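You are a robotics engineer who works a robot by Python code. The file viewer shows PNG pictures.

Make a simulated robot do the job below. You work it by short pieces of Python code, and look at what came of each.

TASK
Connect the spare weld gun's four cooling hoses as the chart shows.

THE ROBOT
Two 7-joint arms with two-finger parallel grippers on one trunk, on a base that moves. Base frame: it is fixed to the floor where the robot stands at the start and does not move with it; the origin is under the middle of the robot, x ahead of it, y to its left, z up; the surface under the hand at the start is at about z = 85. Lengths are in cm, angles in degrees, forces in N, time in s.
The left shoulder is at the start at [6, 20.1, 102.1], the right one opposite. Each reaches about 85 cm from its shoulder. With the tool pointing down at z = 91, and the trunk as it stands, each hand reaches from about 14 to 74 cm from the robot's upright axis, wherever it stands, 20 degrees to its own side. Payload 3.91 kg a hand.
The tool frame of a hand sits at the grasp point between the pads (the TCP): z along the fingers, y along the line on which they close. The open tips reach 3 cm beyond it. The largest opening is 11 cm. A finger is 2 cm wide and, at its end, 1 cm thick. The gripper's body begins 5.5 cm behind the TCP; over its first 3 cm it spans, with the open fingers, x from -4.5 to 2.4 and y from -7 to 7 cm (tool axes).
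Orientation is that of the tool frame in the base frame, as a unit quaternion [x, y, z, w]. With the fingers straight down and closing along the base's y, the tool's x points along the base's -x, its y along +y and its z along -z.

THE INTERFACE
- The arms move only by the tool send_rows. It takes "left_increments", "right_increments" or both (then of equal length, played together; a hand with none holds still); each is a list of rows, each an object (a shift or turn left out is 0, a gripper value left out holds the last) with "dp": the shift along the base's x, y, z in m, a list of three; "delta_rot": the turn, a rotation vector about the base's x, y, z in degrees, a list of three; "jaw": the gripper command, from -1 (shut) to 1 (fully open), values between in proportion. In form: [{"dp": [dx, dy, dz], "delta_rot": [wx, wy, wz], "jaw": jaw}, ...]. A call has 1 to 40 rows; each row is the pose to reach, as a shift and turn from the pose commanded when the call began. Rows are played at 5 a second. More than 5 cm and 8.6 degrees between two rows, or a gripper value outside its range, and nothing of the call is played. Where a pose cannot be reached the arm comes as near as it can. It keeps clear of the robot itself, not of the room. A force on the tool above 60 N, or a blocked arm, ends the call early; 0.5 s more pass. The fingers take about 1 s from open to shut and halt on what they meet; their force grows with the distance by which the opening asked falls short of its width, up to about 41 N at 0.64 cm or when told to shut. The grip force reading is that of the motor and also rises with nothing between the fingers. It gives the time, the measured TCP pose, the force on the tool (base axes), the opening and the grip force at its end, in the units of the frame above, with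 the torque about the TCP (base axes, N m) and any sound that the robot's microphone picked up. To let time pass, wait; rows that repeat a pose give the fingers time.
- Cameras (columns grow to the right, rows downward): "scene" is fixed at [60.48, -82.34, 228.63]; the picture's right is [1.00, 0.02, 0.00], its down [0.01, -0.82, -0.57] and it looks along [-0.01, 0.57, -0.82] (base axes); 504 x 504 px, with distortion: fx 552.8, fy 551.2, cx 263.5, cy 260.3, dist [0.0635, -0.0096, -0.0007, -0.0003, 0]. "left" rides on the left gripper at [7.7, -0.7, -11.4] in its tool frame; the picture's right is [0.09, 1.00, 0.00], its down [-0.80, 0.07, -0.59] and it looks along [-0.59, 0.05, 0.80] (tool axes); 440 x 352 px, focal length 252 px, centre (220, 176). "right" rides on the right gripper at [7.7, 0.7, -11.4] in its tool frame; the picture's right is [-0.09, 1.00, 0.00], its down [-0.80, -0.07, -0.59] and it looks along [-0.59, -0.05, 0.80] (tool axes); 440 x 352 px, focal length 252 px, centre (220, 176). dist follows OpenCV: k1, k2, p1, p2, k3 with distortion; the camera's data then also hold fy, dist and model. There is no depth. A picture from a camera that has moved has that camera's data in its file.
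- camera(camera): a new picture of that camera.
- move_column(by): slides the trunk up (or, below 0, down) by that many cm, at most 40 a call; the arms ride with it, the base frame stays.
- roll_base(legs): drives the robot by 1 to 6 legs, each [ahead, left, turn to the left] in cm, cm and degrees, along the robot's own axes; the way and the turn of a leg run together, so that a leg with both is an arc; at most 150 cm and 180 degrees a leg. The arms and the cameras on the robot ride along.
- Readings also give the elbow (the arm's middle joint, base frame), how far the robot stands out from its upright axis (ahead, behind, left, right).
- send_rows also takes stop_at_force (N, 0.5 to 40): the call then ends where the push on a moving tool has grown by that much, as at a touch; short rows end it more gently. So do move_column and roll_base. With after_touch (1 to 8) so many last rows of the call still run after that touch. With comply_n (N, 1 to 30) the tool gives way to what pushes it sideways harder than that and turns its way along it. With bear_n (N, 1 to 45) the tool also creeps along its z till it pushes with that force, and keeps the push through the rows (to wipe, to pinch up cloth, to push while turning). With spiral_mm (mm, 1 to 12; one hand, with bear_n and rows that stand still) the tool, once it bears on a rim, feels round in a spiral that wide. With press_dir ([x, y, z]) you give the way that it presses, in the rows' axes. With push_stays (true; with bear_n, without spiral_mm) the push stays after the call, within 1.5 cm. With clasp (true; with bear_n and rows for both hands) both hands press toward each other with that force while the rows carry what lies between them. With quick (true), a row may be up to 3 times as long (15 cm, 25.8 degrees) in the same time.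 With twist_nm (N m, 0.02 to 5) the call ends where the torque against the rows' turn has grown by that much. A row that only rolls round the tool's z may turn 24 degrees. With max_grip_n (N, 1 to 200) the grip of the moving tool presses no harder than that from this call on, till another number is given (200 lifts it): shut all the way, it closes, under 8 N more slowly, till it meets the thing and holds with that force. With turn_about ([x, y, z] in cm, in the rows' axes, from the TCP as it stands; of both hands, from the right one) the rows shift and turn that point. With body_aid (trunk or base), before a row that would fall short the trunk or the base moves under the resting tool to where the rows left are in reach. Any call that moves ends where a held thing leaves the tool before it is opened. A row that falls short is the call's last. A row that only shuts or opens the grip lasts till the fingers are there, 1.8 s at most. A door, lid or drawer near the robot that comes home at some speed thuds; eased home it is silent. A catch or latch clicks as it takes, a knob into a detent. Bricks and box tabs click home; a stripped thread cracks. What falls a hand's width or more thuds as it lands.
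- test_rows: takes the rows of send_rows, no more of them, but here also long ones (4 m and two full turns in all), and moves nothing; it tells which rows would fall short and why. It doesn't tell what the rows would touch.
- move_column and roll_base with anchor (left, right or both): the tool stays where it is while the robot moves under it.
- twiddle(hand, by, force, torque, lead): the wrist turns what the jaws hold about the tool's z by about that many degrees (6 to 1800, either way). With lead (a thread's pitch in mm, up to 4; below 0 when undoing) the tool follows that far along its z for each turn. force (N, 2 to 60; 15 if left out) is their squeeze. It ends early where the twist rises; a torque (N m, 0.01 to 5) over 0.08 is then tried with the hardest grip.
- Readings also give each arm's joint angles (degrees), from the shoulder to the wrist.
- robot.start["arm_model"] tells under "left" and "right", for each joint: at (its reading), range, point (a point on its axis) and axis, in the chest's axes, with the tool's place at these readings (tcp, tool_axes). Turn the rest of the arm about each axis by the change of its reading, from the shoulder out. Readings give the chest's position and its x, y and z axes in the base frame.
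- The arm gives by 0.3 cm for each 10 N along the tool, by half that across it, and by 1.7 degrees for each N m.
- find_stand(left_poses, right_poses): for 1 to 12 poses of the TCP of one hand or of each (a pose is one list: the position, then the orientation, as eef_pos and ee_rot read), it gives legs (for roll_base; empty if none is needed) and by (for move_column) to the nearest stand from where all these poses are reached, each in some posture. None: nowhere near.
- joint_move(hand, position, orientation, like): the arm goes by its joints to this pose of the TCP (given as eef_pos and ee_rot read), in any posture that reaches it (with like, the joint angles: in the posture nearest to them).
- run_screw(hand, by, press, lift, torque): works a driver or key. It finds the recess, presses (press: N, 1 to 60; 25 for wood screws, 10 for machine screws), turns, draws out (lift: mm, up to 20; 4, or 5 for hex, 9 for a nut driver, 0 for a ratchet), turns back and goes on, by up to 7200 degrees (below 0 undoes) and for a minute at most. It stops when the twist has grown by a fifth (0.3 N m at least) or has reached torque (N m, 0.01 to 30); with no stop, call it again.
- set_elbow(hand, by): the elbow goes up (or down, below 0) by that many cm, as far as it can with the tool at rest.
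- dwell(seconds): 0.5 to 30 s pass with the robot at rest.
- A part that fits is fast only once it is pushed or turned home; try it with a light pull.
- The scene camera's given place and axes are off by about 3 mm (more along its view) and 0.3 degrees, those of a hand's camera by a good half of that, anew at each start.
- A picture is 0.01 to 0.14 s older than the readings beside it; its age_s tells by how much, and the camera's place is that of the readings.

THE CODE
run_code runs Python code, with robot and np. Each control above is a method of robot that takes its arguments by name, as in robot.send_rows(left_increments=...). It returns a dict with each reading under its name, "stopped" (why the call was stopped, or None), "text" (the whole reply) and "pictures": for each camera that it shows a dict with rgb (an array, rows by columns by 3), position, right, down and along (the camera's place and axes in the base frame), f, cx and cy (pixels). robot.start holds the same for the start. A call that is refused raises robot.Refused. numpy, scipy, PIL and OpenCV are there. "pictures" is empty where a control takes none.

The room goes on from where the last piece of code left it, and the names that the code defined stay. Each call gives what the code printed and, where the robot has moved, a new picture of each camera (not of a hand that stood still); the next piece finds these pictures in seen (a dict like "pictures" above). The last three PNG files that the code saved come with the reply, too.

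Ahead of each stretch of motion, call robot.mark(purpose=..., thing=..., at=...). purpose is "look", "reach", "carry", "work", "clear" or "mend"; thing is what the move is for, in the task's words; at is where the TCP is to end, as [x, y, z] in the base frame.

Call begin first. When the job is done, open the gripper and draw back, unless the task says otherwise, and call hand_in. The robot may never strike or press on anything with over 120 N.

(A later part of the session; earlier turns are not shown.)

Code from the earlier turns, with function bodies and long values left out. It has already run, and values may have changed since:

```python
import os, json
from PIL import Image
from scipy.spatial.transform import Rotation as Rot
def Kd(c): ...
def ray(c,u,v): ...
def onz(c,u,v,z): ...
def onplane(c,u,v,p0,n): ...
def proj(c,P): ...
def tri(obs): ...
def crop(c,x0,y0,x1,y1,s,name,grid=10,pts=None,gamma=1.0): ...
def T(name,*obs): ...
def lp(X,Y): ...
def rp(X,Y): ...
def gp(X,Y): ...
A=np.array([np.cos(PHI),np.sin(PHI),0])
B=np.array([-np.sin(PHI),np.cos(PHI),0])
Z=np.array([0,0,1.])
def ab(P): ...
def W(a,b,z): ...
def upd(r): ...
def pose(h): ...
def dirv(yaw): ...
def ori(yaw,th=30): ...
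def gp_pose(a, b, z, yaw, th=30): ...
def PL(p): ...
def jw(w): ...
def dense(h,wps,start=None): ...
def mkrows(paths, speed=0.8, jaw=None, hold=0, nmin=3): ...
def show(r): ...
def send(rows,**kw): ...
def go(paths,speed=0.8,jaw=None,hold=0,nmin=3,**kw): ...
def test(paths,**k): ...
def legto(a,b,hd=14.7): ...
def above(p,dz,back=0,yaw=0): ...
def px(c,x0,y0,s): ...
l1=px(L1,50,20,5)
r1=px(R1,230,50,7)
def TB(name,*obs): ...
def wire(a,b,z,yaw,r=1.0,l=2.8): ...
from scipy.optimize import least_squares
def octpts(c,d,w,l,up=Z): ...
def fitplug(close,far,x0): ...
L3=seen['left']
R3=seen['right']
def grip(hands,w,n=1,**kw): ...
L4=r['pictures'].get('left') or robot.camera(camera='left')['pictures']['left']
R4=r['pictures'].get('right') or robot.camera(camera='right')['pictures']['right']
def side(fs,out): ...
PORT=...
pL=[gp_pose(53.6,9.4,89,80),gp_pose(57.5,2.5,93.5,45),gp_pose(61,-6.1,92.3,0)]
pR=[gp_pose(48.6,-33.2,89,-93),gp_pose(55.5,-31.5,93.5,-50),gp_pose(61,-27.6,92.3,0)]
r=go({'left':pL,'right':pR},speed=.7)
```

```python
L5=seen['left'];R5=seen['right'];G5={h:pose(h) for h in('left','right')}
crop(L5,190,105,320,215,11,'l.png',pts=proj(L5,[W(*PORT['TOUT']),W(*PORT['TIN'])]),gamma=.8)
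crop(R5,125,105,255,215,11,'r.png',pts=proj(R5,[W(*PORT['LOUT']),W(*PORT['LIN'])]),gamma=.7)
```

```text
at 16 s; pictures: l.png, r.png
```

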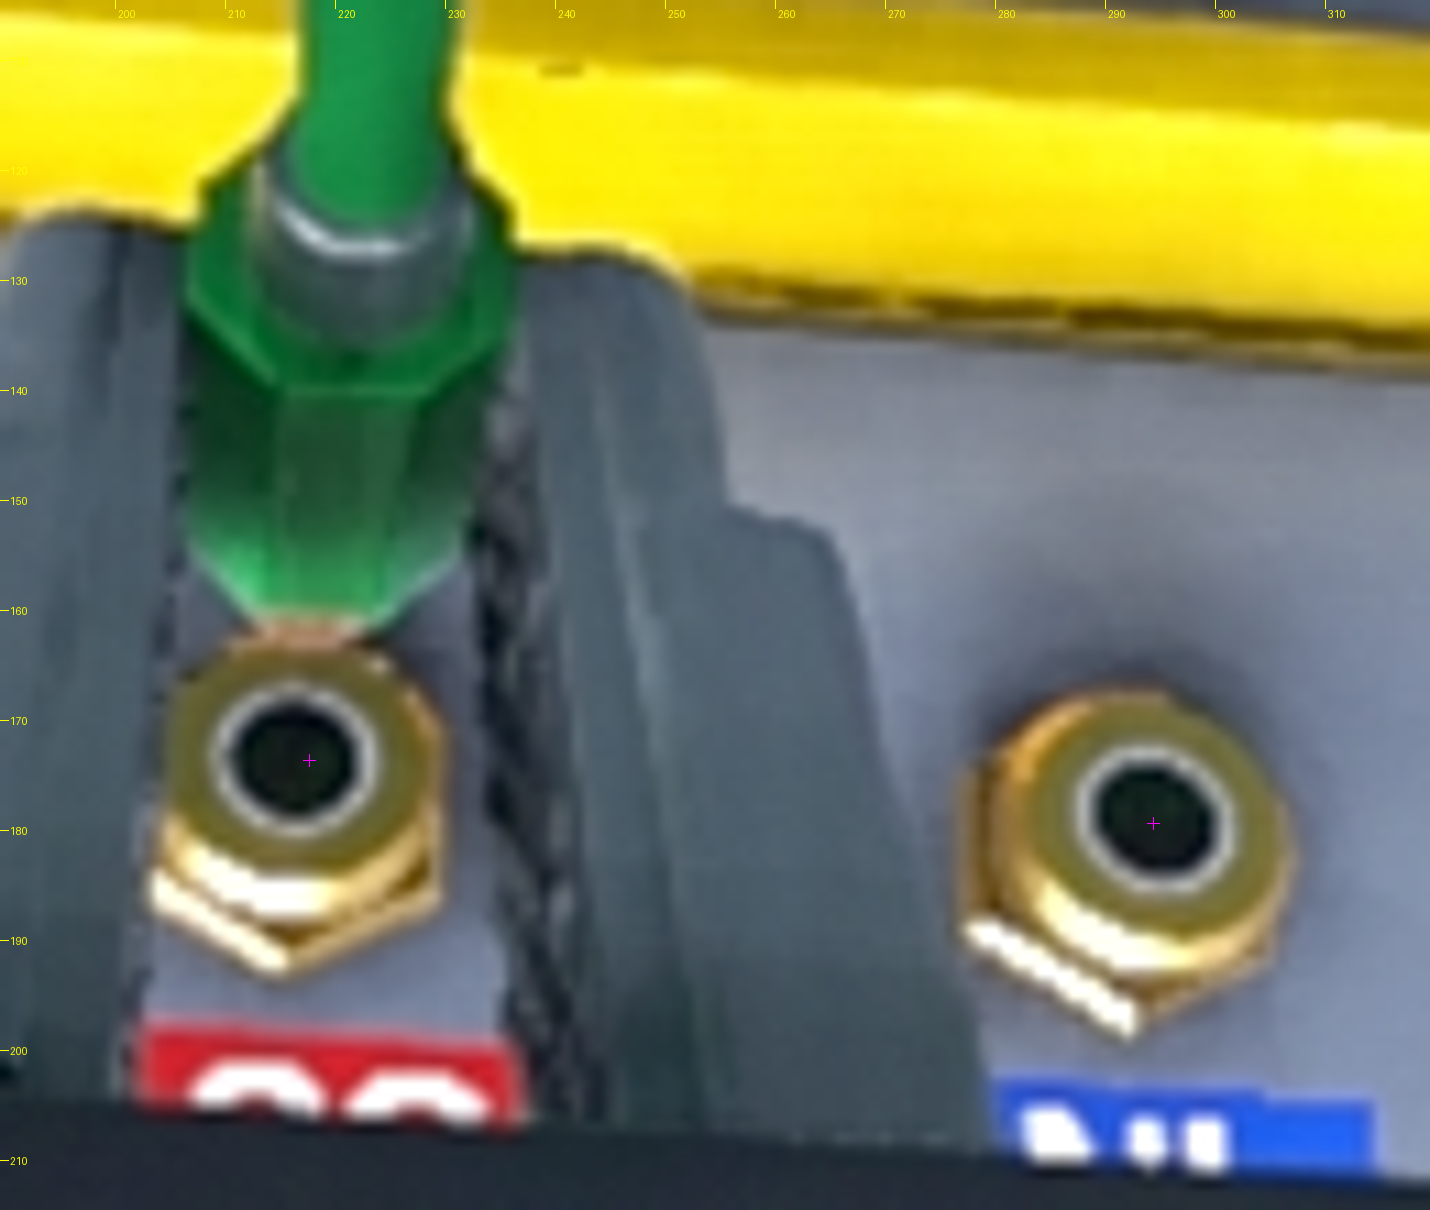

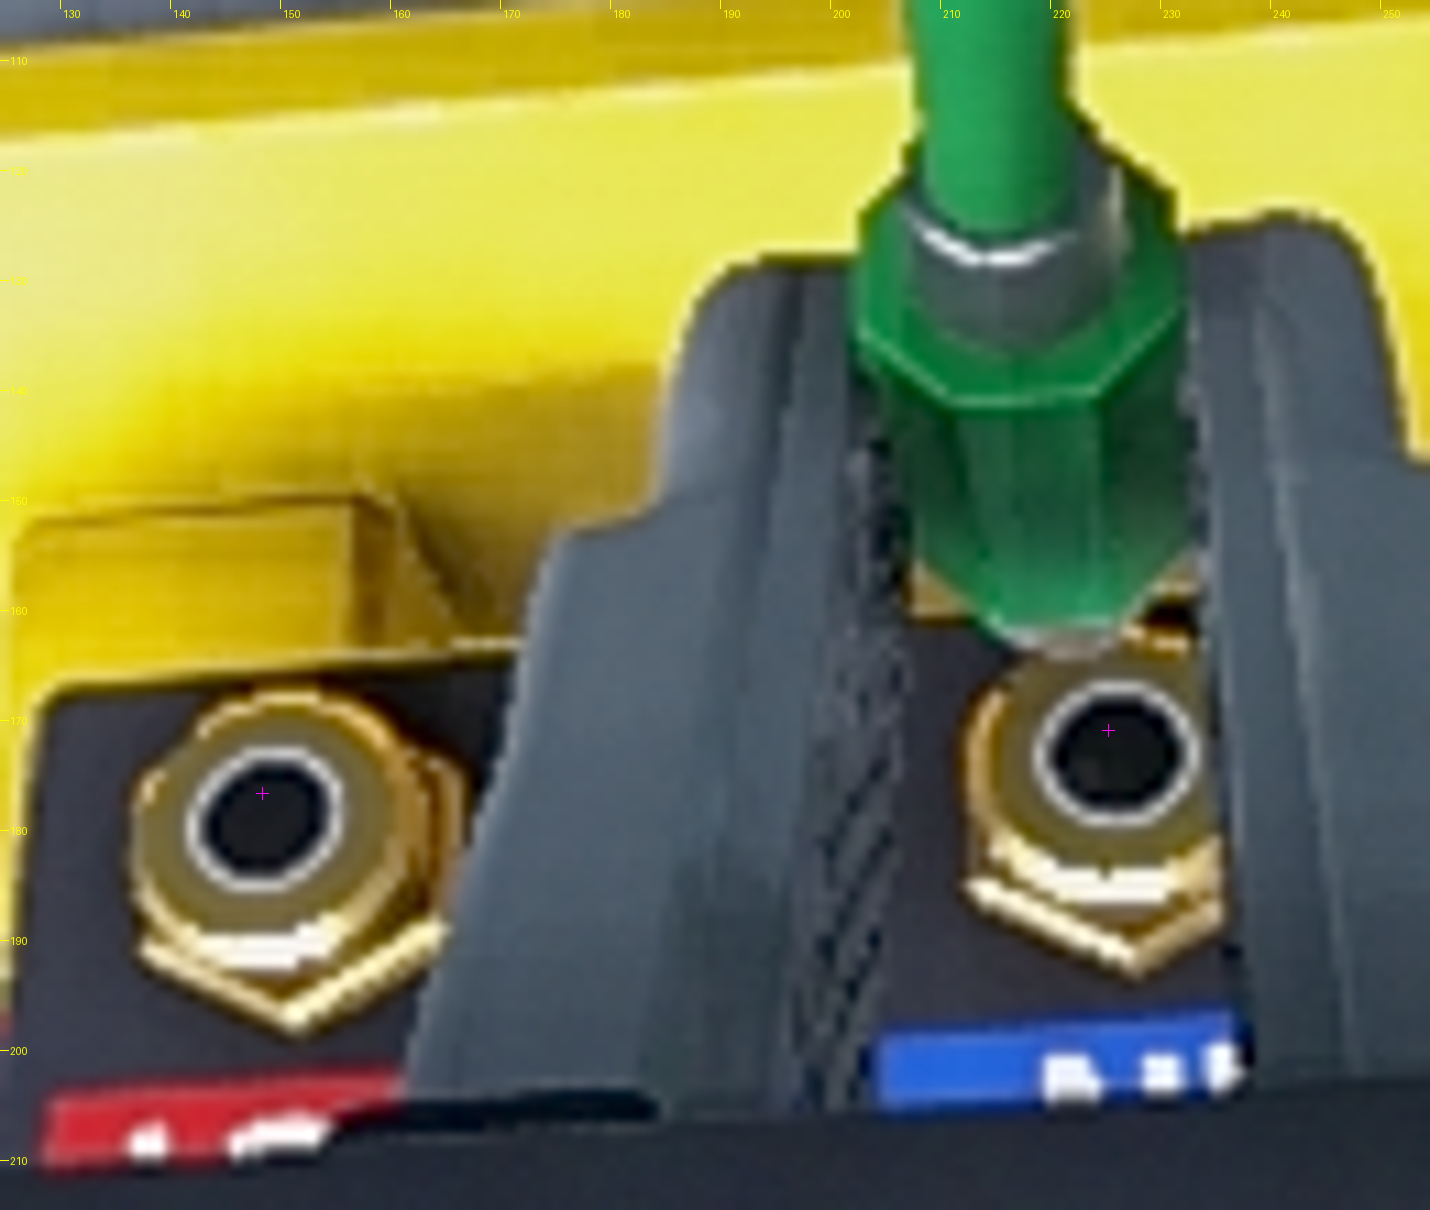

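```python
def fitheld(h,obs,w=1.78,l=2.6):
    # plug pose from its 8 upper corners, lateral direction tied to the tool
    p,R=pose(h);y=R.apply([0,1,0])
    def mk(x):
        c=p+R.apply(x[:3]);t=np.radians(x[3]);d=R.apply([-np.cos(t),np.radians(x[4]),np.sin(t)]);d/=np.linalg.norm(d)
        return c,d,np.cross(d,y)
    def f(x):
        c,d,u=mk(x);P=octpts(c,d,w,l,u);res=[]
        for q,o in zip(P,obs):
            if o: res+=list(proj(o[0],q)[0]-o[1:])
        return res+[x[4]/1.0,(x[3]-30)/3]
    s=least_squares(f,[0,0,2.6,30,0]);c,d,u=mk(s.x)
    print(h,'held',s.x,'rms %.2f'%np.sqrt(np.mean(s.fun**2)),'centre',ab(c),'dir',np.round(ab(d),3),'tip',ab(c+2.6*d))
    return s.x
l5=px(L5,190,105,11);r5=px(R5,125,105,11)
HL=fitheld('left',[l5(186,298),l5(278,386),l5(420,394),l5(520,326),l5(184,540),l5(255,615),l5(375,622),l5(465,560)])
HR=fitheld('right',[r5(856,322),r5(952,402),r5(1094,393),r5(1186,296),r5(912,558),r5(998,630),r5(1112,622),r5(1200,540)])
def pair(o1,o2,sep=6.5):
    f=lambda a:np.linalg.norm(onplane(*o1,W(a,0,0),A)-onplane(*o2,W(a,0,0),A))-sep
    from scipy.optimize import brentq
    a=brentq(f,62,74);print(ab(onplane(*o1,W(a,0,0),A)),ab(onplane(*o2,W(a,0,0),A)))
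pair(l5(296,759),l5(1154,819));pair(r5(1116,753),r5(266,819))
TB('TOUT',lp(797,689),l1(796,860),l5(296,759));TB('TIN',lp(907,675),l1(934,867),l5(1154,819))
TB('LIN',r1(555,935),r5(1116,753));TB('LOUT',r1(350,950),r5(266,819))
```

```text
left held [-0.01 -0.08  3.13 28.97  0.22] rms 0.25 centre [61.47 -6.27 91.83] dir [1.   0.   0.02] tip [64.07 -6.26 91.88]
right held [-0.16 -0.07  2.94 29.41 -0.3 ] rms 0.22 centre [ 61.41 -27.76  92.15] dir [1.   0.   0.01] tip [ 64.01 -27.75  92.17]
[66.35 -6.21 92.08] [66.35  0.29 92.05]
[ 66.65 -27.56  92.14] [ 66.65 -34.06  92.17]
TOUT [66.59 -6.15 91.94] [0.07 0.06 0.06]
TIN [66.56  0.38 91.92] [0.1  0.13 0.03]
LIN [ 66.8  -27.58  92.06] [0.02 0.02]
LOUT [ 66.88 -34.19  92.02] [0.06 0.06]
at 16 s; pictures: none, as the robot has not moved
```

```python
def rel(h,da=0,db=0,dz=0,yaw=0,pitch=0):
    p,R=pose(h); return (p+W(da,db,dz),Rot.from_rotvec(np.radians(yaw)*Z-np.radians(pitch)*B)*R)
def line(h,pts,step=.3,hold=0):
    rows=[];prev=np.zeros(3)
    for q in pts:
        q=np.array(q,float);st=q[3] if len(q)>3 else step;q=q[:3]
        n=max(1,int(np.ceil(np.linalg.norm(q-prev)/st-1e-6)))
        rows+=[{'dp':(W(*(prev+(q-prev)*(i+1)/n))/100).tolist()} for i in range(n)];prev=q
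    return rows+[dict(rows[-1]) for _ in range(hold)]
robot.mark(purpose='work',thing='green hose plug into transformer OUT',at=rel('left',4,.1,0)[0].tolist())
lr=line('left',[(2,.09,0,.5),(4.5,.09,0,.25)])
rr=line('right',[(2,.17,-.14,.5)]);rr+=[rr[-1]]*(len(lr)-len(rr))
r=send({'left_increments':lr,'right_increments':rr},stop_at_force=10)
```

```text
t 19.8 stopped=stopped in row 15 (left hand): the force on the tool changed by as much as was asked; the commanded pose now lies on the row's line, as far along as the tool got
 left abz [63.54 -6.1  94.43] yaw -0.0 tilt 29.6 roll -0.3 F [-1.14 -0.01 -0.7 ] T [-0.02  0.07  0.01] w 1.63 g 41 q [-7, 40, 8, 86, -51, 37, 44]
 right abz [ 61.88 -27.58  94.47] yaw 0.4 tilt 29.8 roll 0.3 F [-0.19  0.05 -0.2 ] T [ 0.    0.   -0.03] w 1.64 g 41 q [-7, 43, 17, 86, -61, 43, 55]
 base [  1.12 -19.  ] hd 14.6 chest z 102.0
 >> left joints allow a turn about the tool's z of: [220.0, -200.0] | right joints allow a turn about the tool's z of: [200.0, -230.0] | stopped in row 15 (left hand): the force on the tool changed by as much as was asked; the commanded pose now lies on the row's line, as far along as the tool got
at 20 s; pictures: scene, right, left
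```

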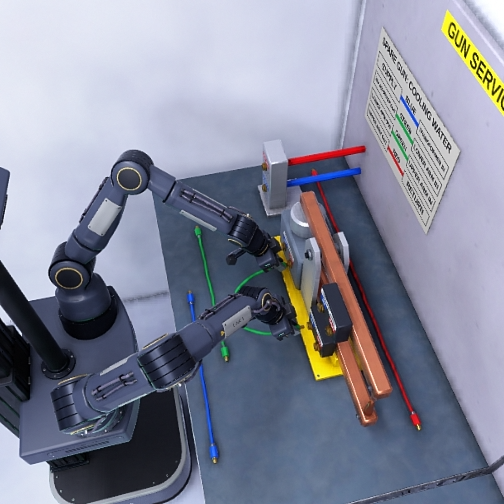

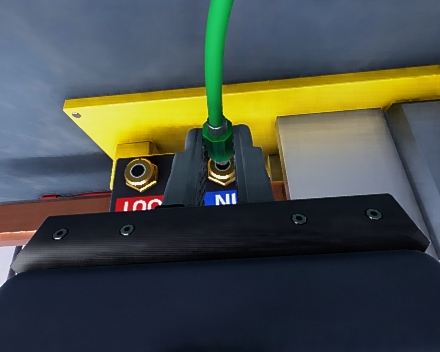

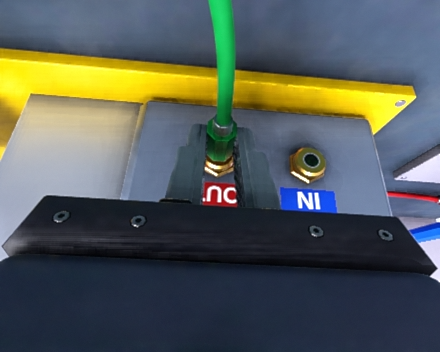

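```python
r=send({'left_increments':line('left',[(1.3,0,0,.13)],hold=1)},stop_at_force=30)
L6=r['pictures'].get('left') or robot.camera(camera='left')['pictures']['left']
crop(L6,180,105,330,215,9,'l.png',gamma=.8)
```

```text
t 22.1 stopped=None
 left abz [63.98 -6.12 94.54] yaw 0.1 tilt 28.9 roll -0.0 F [-22.44   1.96   2.4 ] T [-0.01  0.25  0.04] w 1.63 g 41 q [-6, 42, 9, 83, -50, 40, 42]
 right abz [ 61.85 -27.42  94.51] yaw 0.3 tilt 29.8 roll 0.2 F [-0.03 -0.1   0.2 ] T [-0.03  0.03 -0.02] w 1.64 g 41 q [-7, 43, 17, 86, -61, 43, 55]
 base [  1.1  -18.99] hd 14.6 chest z 102.1
 >> left joints allow a turn about the tool's z of: [220.0, -200.0] | heard: snap
at 22 s; pictures: scene, left, l.png
```

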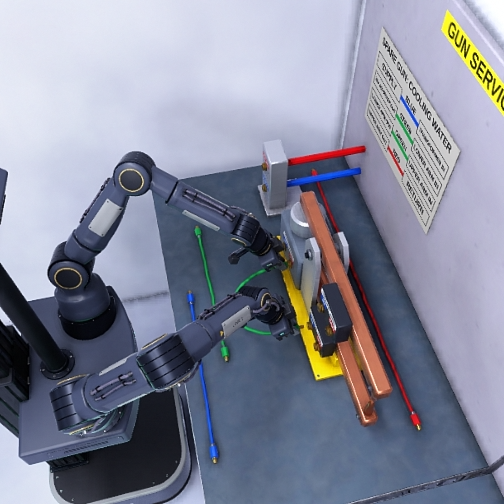

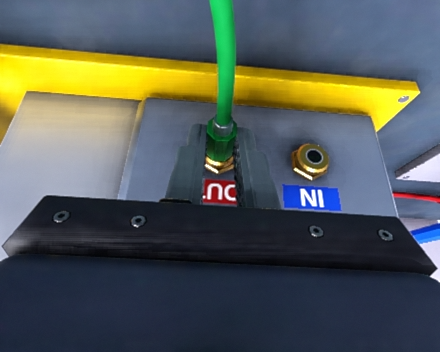

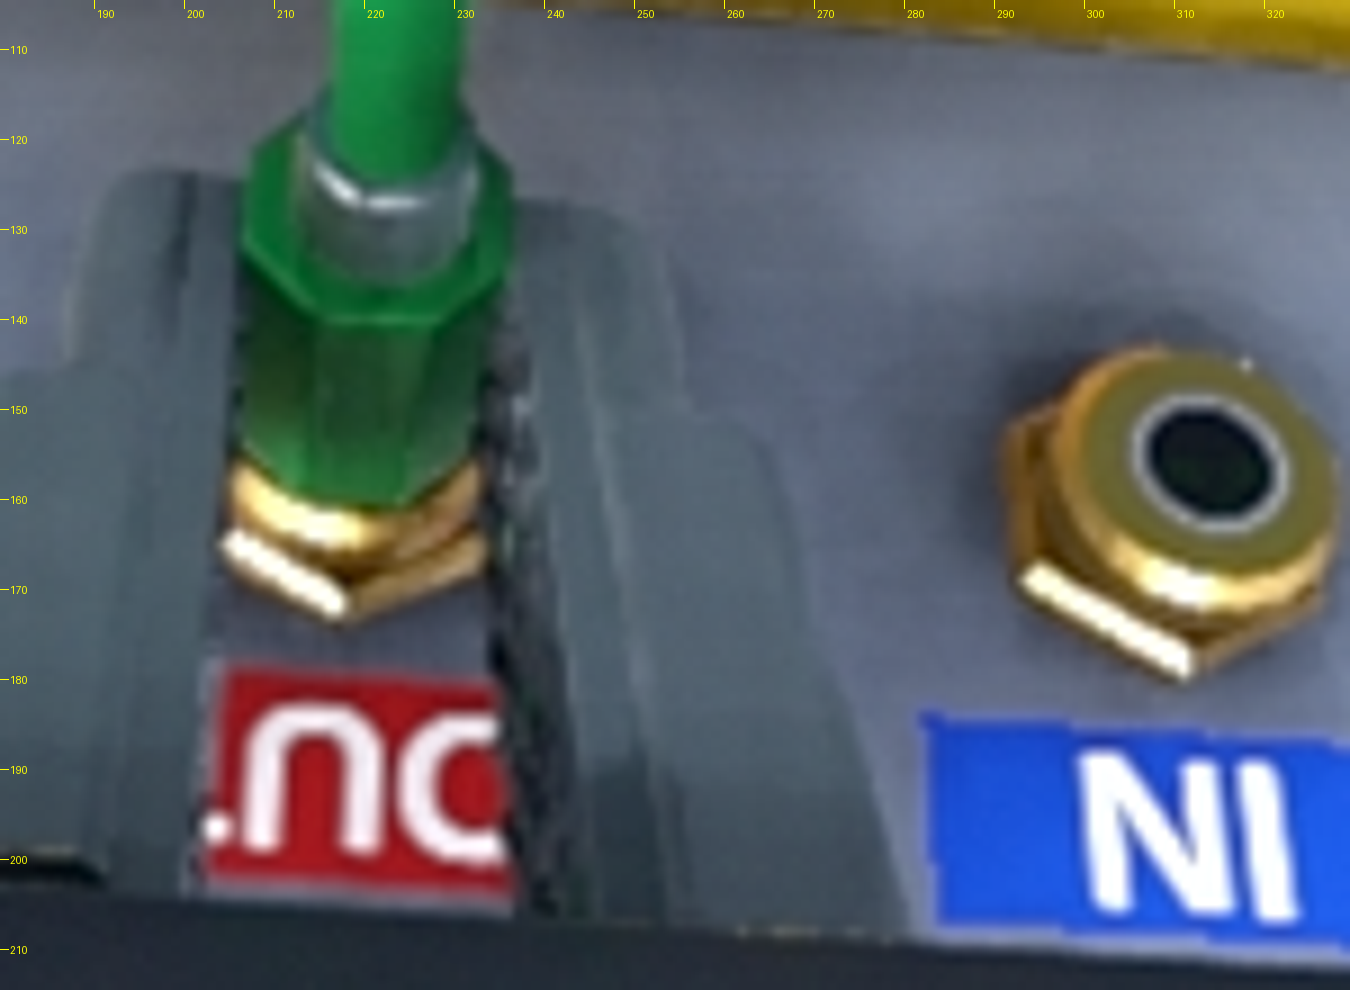

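```python
robot.mark(purpose='work',thing='light pull on the plug in transformer OUT',at=rel('left',-.1)[0].tolist())
r=send({'left_increments':line('left',[(-1.35,0,0,.35)],hold=2)})
```

```text
t 23.4 stopped=None
 left abz [64.05 -6.02 94.42] yaw -0.2 tilt 30.4 roll -0.4 F [10.44 -1.6  -2.9 ] T [-0.03 -0.16 -0.05] w 1.63 g 41 q [-7, 41, 8, 85, -51, 37, 44]
 right abz [ 61.99 -27.53  94.29] yaw 0.2 tilt 29.9 roll 0.3 F [-0.1  -0.39  0.3 ] T [-0.02 -0.   -0.03] w 1.64 g 41 q [-7, 43, 17, 87, -61, 43, 56]
 base [  1.14 -19.  ] hd 14.6 chest z 102.0
 >> left joints allow a turn about the tool's z of: [220.0, -200.0]
at 23 s; pictures: scene
```

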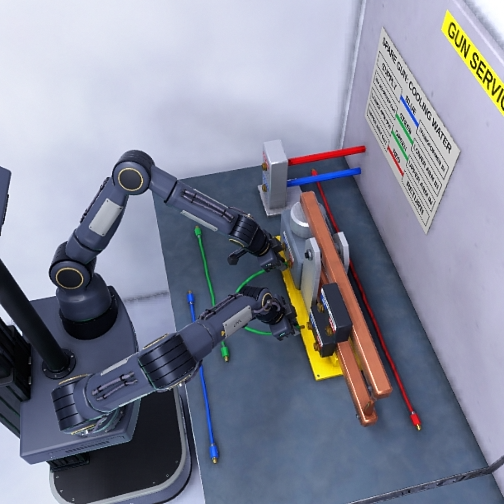

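```python
def seat(h,thing,first,home_a,other=None):
    # first: (da,db,dz) to 0.5 cm before the mouth; home_a: expected TCP a when home
    robot.mark(purpose='work',thing=thing,at=W(home_a,*ab(pose(h)[0])[1:]).tolist())
    a0=ab(pose(h)[0])[0];da,db,dz=first
    rows=line(h,([(da,db,dz,.5)] if np.linalg.norm(first)>0 else [])+[(home_a-a0+.3,db,dz,.25)])
    d={h+'_increments':rows}
    if other: d[other[0]+'_increments']=(other[1]+[other[1][-1]]*len(rows))[:len(rows)]
    r=send(d,stop_at_force=10)
    a1=ab(pose(h)[0])[0]
    if a1<home_a-.85: print('!! stopped early, on the rim?');return False
    r=send({h+'_increments':line(h,[(1.3,0,0,.16)],hold=1)},stop_at_force=30)
    if 'snap' not in r['text']: print('!! no snap');return False
    F=-ab(r[h+'_contact_force'])[0]
    r=send({h+'_increments':line(h,[(-(F/26+.45),0,0,.35)],hold=2)})
    return ab(r[h+'_contact_force'])[0]>5
ok=seat('right','green hose plug into lower arm IN',(0,0,0),64.2,other=('left',line('left',[(.4,0,0,.2)])))
print(ok)
```

```text
t 26.1 stopped=stopped in row 11 (right hand): the force on the tool changed by as much as was asked; the commanded pose now lies on the row's line, as far along as the tool got
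 left abz [64.06 -6.01 94.44] yaw -0.2 tilt 30.0 roll -0.4 F [-0.31 -1.57 -0.5 ] T [-0.02 -0.06 -0.03] w 1.63 g 41 q [-7, 41, 8, 85, -51, 37, 43]
 right abz [ 63.84 -27.49  94.26] yaw 0.2 tilt 29.4 roll 0.0 F [-0.86 -1.32 -0.8 ] T [-0.01  0.07 -0.07] w 1.64 g 41 q [-7, 46, 17, 82, -60, 44, 52]
 base [  1.11 -18.99] hd 14.6 chest z 102.0
 >> left joints allow a turn about the tool's z of: [220.0, -200.0] | right joints allow a turn about the tool's z of: [200.0, -230.0] | stopped in row 11 (right hand): the force on the tool changed by as much as was asked; the commanded pose now lies on the row's line, as far along as the tool got
t 28.2 stopped=None
 left abz [64.06 -6.01 94.43] yaw -0.2 tilt 30.0 roll -0.4 F [ 1.8 -1.4 -2.2] T [-0.02  0.01 -0.03] w 1.63 g 41 q [-6, 41, 8, 84, -50, 37, 43]
 right abz [ 64.37 -27.4   94.35] yaw 0.0 tilt 28.8 roll 0.1 F [-18.28  -3.89  -0.2 ] T [-0.09  0.31 -0.05] w 1.64 g 41 q [-7, 47, 18, 79, -59, 46, 51]
 base [  1.1  -18.99] hd 14.6 chest z 102.0
 >> right joints allow a turn about the tool's z of: [190.0, -230.0] | heard: snap
t 29.5 stopped=None
 left abz [64.07 -6.02 94.44] yaw -0.2 tilt 29.9 roll -0.4 F [-2.29 -0.85 -0.4 ] T [-0.05  0.05  0.01] w 1.63 g 41 q [-7, 41, 8, 85, -50, 37, 43]
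 right abz [ 64.36 -27.48  94.34] yaw 0.2 tilt 30.2 roll 0.4 F [ 6.89 -0.15 -4.  ] T [-0.03 -0.03 -0.03] w 1.64 g 41 q [-7, 46, 17, 81, -60, 44, 52]
 base [  1.13 -18.99] hd 14.6 chest z 102.0
 >> right joints allow a turn about the tool's z of: [200.0, -230.0]
True
at 30 s; pictures: scene, right
```

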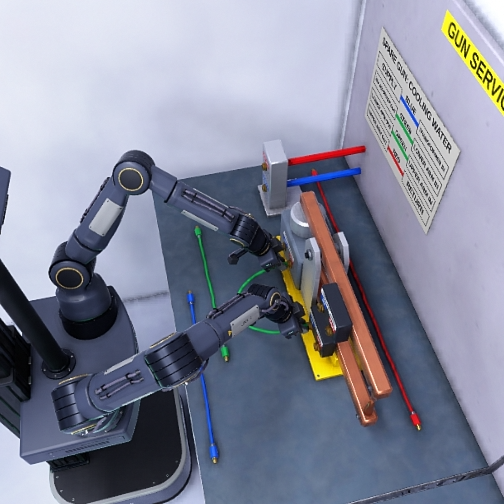

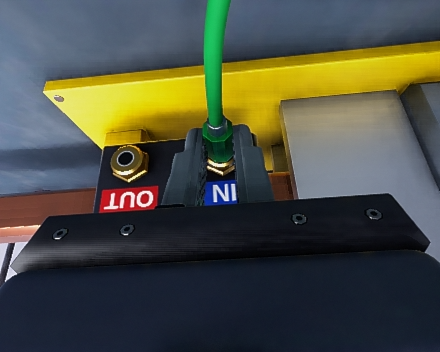

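```python
robot.mark(purpose='clear',thing='first green hose',at=rel('right',-2.5,0,5)[0].tolist())
r=send({'left_increments':[{'jaw':jw(4.3)}]*3,'right_increments':[{'dp':(W(.25,0,0)/100).tolist(),'jaw':jw(4.3)}]*3})
pl=gp_pose(43.15,16.7,85.95,90);pr=gp_pose(43.25,-27.15,85.95,-88)
pL=[rel('left',-2.5,0,4.5),gp_pose(52,4,97.5,45),above(pl,5)]
pR=[rel('right',-2.5,0,4.5),gp_pose(51,-30,97.5,-45),above(pr,5)]
test({'left':pL,'right':pR})
robot.mark(purpose='reach',thing='second green hose plugs',at=pr[0].tolist())
if min(r['left_gripper_width'],r['right_gripper_width'])>3.5: r=go({'left':pL,'right':pR},speed=.8)
```

```text
t 30.7 stopped=None
 left abz [64.05 -5.98 94.46] yaw -0.2 tilt 29.9 roll -0.4 F [-0.61  0.06  0.2 ] T [-0.    0.02  0.03] w 4.34 g 0 q [-6, 41, 8, 84, -50, 38, 43]
 right abz [ 64.29 -27.43  94.47] yaw 0.6 tilt 30.0 roll 0.4 F [ 0.19 -0.46 -0.4 ] T [0.01 0.01 0.  ] w 4.32 g 0 q [-7, 46, 17, 81, -60, 44, 52]
 base [  1.1  -18.99] hd 14.6 chest z 101.9
 >> left joints allow a turn about the tool's z of: [220.0, -200.0] | right joints allow a turn about the tool's z of: [200.0, -230.0]
every row is in reach
t 35.1 stopped=None
 left abz [43.01 15.55 93.27] yaw 90.3 tilt 30.0 roll -0.1 F [ 0.02 -0.73  0.4 ] T [-0.01  0.01  0.01] w 4.34 g 0 q [-14, 24, -19, 110, -53, 58, 121]
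 right abz [ 43.16 -25.99  93.31] yaw -88.4 tilt 30.0 roll -0.1 F [0.2  0.77 0.2 ] T [ 0.04  0.01 -0.03] w 4.32 g 0 q [-33, 44, 4, 95, -42, 79, 148]
 base [  1.11 -18.99] hd 14.6 chest z 101.9
 >> left joints allow a turn about the tool's z of: [300.0, -120.0] | right joints allow a turn about the tool's z of: [90.0, -340.0]
at 35 s; pictures: scene, right, left
```

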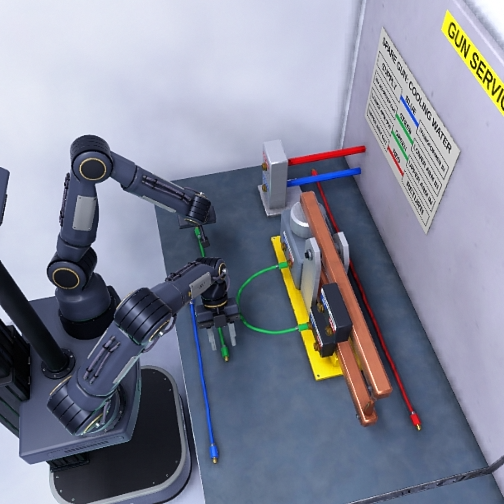

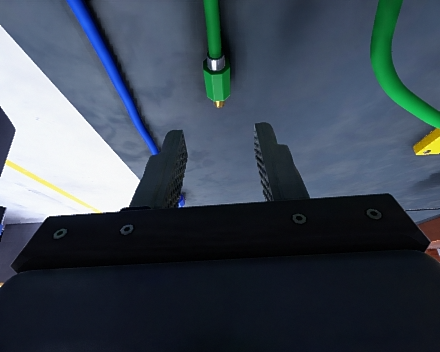

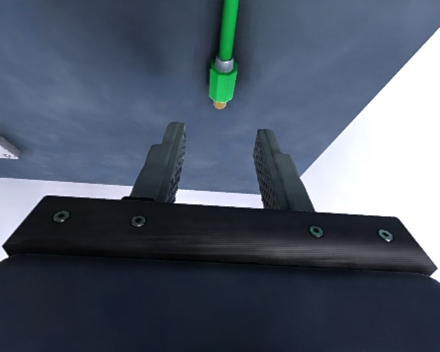

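```python
L7=seen['left'];R7=seen['right']
def hexpts(x,z=85.88): return octpts(W(x[0],x[1],z),dirv(x[2]),1.76,2.6)
def plugview(cs,xs,name='p.png',box=(180,35,260,125),s=10):
    fs=[]
    for i,(c,x) in enumerate(zip(cs,xs)):
        crop(c,*box,s,'/tmp/c/%d.bmp'%i,pts=proj(c,hexpts(x)),gamma=.8);fs.append('/tmp/c/%d.bmp'%i)
    side(fs,name)
plugview([L7,R7],[(43.15,16.7,90),(43.25,-27.15,-88)])
crop(seen['scene'],220,240,340,360,9,'a.png')
```

```text
at 35 s; pictures: p.png, a.png
```

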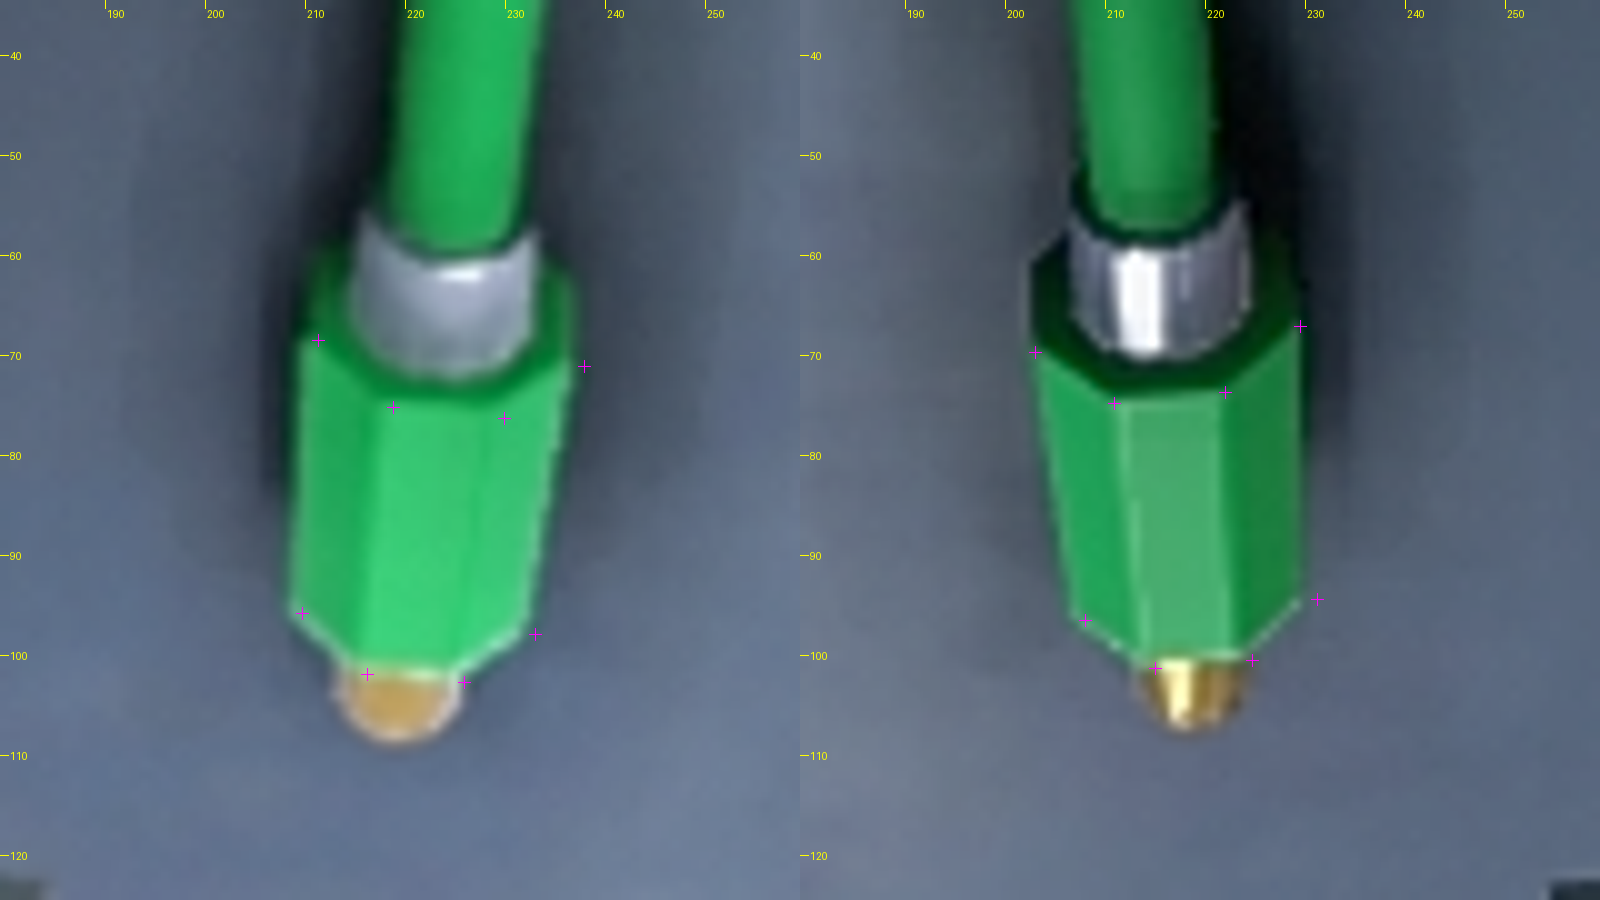

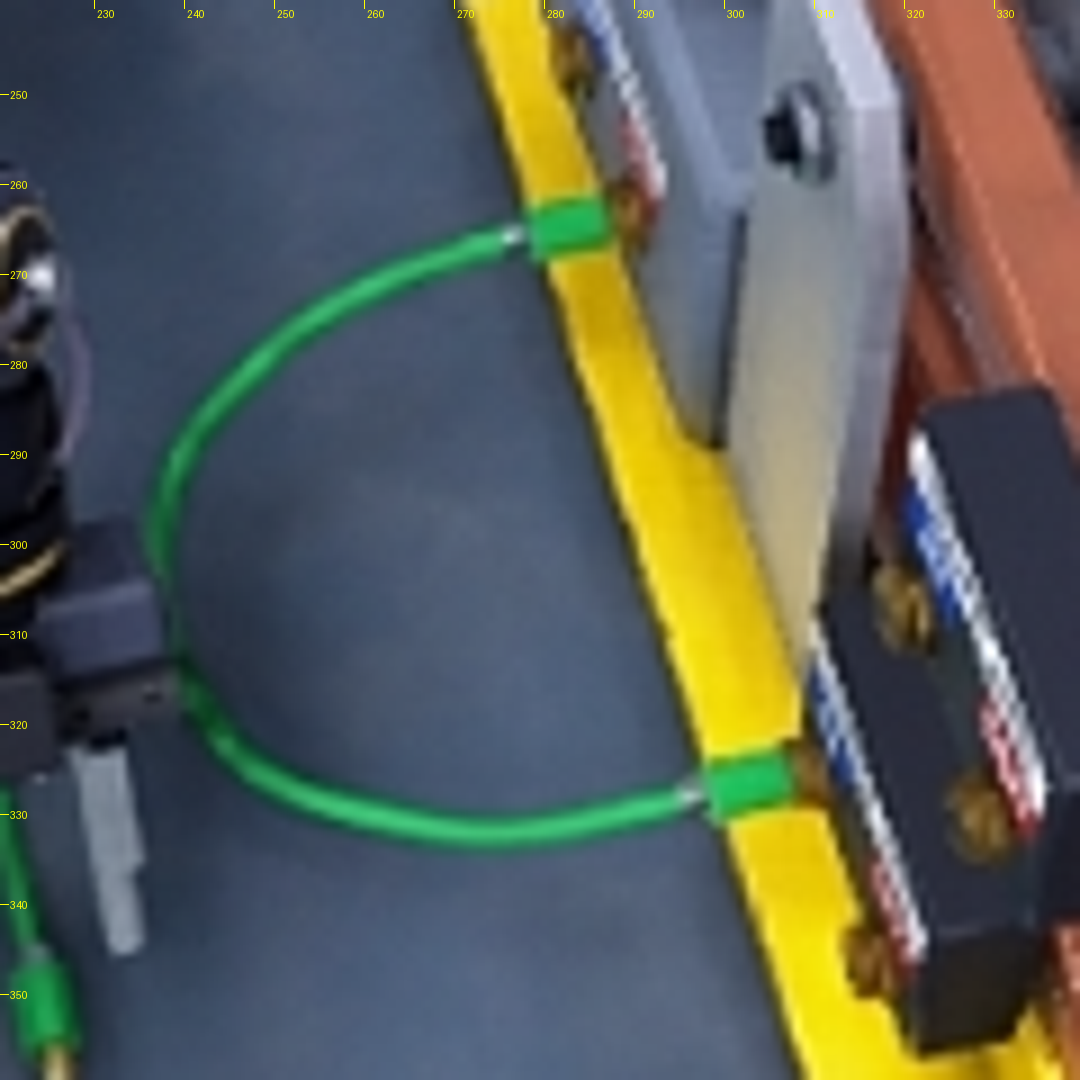

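```python
pl=gp_pose(43.25,16.65,85.93,90);pr=gp_pose(43.2,-27.15,85.93,-88.8)
robot.mark(purpose='reach',thing='second green hose plugs',at=pr[0].tolist())
r=go({'left':[pl],'right':[pr]},speed=.3,stop_at_force=6)
if r['stopped'] is None:
    r=grip(['left','right'],0)
    GZ={h:pose(h)[0][2] for h in('left','right')}
    pL=[gp_pose(43.4,15.5,91,86),gp_pose(49,-7,98,45),gp_pose(59,-31,97,5),gp_pose(61.2,-34.15,92.3,0)]
    pR=[gp_pose(43.3,-27.2,91,-85),gp_pose(48,-42,102,-48),gp_pose(57,-51.5,111,-12),gp_pose(58,-52,112,-10)]
    test({'left':pL,'right':pR})
```

```text
t 37.7 stopped=None
 left abz [43.27 15.45 88.26] yaw 90.1 tilt 30.1 roll 0.1 F [-0.68 -0.23  1.5 ] T [ 0.   -0.02  0.  ] w 4.34 g 0 q [-11, 30, -19, 112, -57, 51, 127]
 right abz [ 43.2  -25.91  88.12] yaw -88.9 tilt 30.2 roll -0.1 F [-0.63  0.37 -0.2 ] T [ 0.01  0.03 -0.01] w 4.32 g 0 q [-32, 50, 2, 97, -44, 73, 151]
 base [  1.11 -18.99] hd 14.6 chest z 101.9
 >> left joints allow a turn about the tool's z of: [310.0, -120.0] | right joints allow a turn about the tool's z of: [80.0, -340.0]
t 38.9 stopped=None
 left abz [43.3  15.47 88.29] yaw 89.6 tilt 29.9 roll 0.0 F [-0.11 -0.8  -0.5 ] T [-0.01  0.01  0.  ] w 1.64 g 41 q [-11, 30, -19, 112, -57, 51, 127]
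 right abz [ 43.11 -25.86  88.23] yaw -88.9 tilt 30.0 roll -0.1 F [1.29 0.18 2.3 ] T [-0.   -0.04  0.03] w 1.62 g 41 q [-32, 50, 2, 97, -44, 73, 151]
 base [  1.11 -18.99] hd 14.6 chest z 101.9
 >> left joints allow a turn about the tool's z of: [310.0, -120.0] | right joints allow a turn about the tool's z of: [80.0, -340.0]
every row is in reach
at 39 s; pictures: scene, right, left
```

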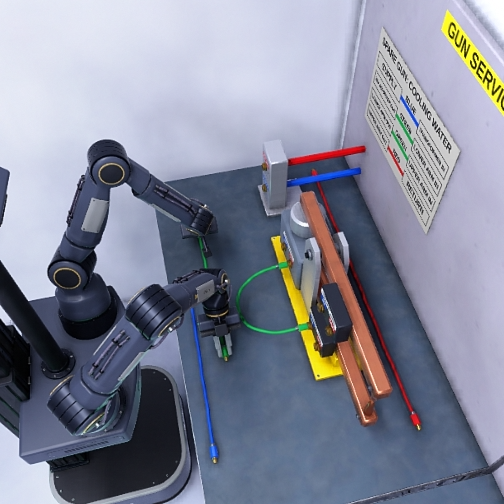

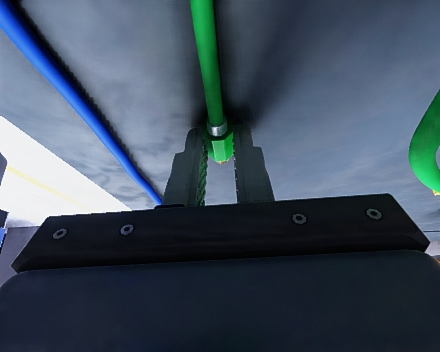

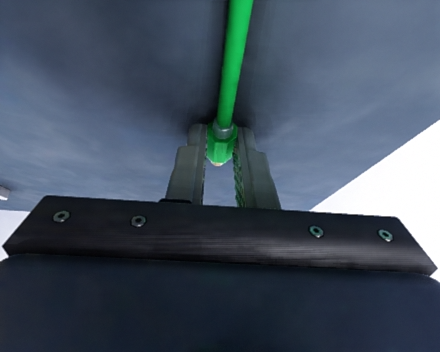

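```python
robot.mark(purpose='carry',thing='green hose to lower arm OUT and upper arm IN',at=pL[-1][0].tolist())
r=go({'left':pL,'right':pR},speed=.75)
L8=r['pictures'].get('left') or robot.camera(camera='left')['pictures']['left'];R8=r['pictures'].get('right') or robot.camera(camera='right')['pictures']['right']
crop(L8,190,105,320,215,11,'l.png',pts=proj(L8,[W(66.85,-34.12,92.05)]),gamma=.8)
crop(R8,260,90,440,215,8,'r.png',gamma=.7)
```

```text
t 40.8 stopped=stopped in row 8 (left hand): the held thing left the tool; the commanded pose is now the measured one
 left abz [44.4   8.16 96.98] yaw 71.2 tilt 30.3 roll 0.0 F [-0.48  0.54  0.  ] T [0.01 0.03 0.02] w 0.01 g 27 q [-21, 20, -12, 112, -55, 61, 113]
 right abz [ 44.14 -29.64  98.05] yaw -71.6 tilt 29.6 roll -0.2 F [ 0.93  0.38 -0.4 ] T [ 0.03  0.   -0.02] w 0.02 g 32 q [-30, 33, 5, 101, -48, 77, 130]
 base [  1.11 -18.97] hd 14.6 chest z 101.9
 >> left joints allow a turn about the tool's z of: [290.0, -60.0] | right joints allow a turn about the tool's z of: [50.0, -320.0] | stopped in row 8 (left hand): the held thing left the tool; the commanded pose is now the measured one
at 41 s; pictures: scene, right, left, l.png, r.png
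```

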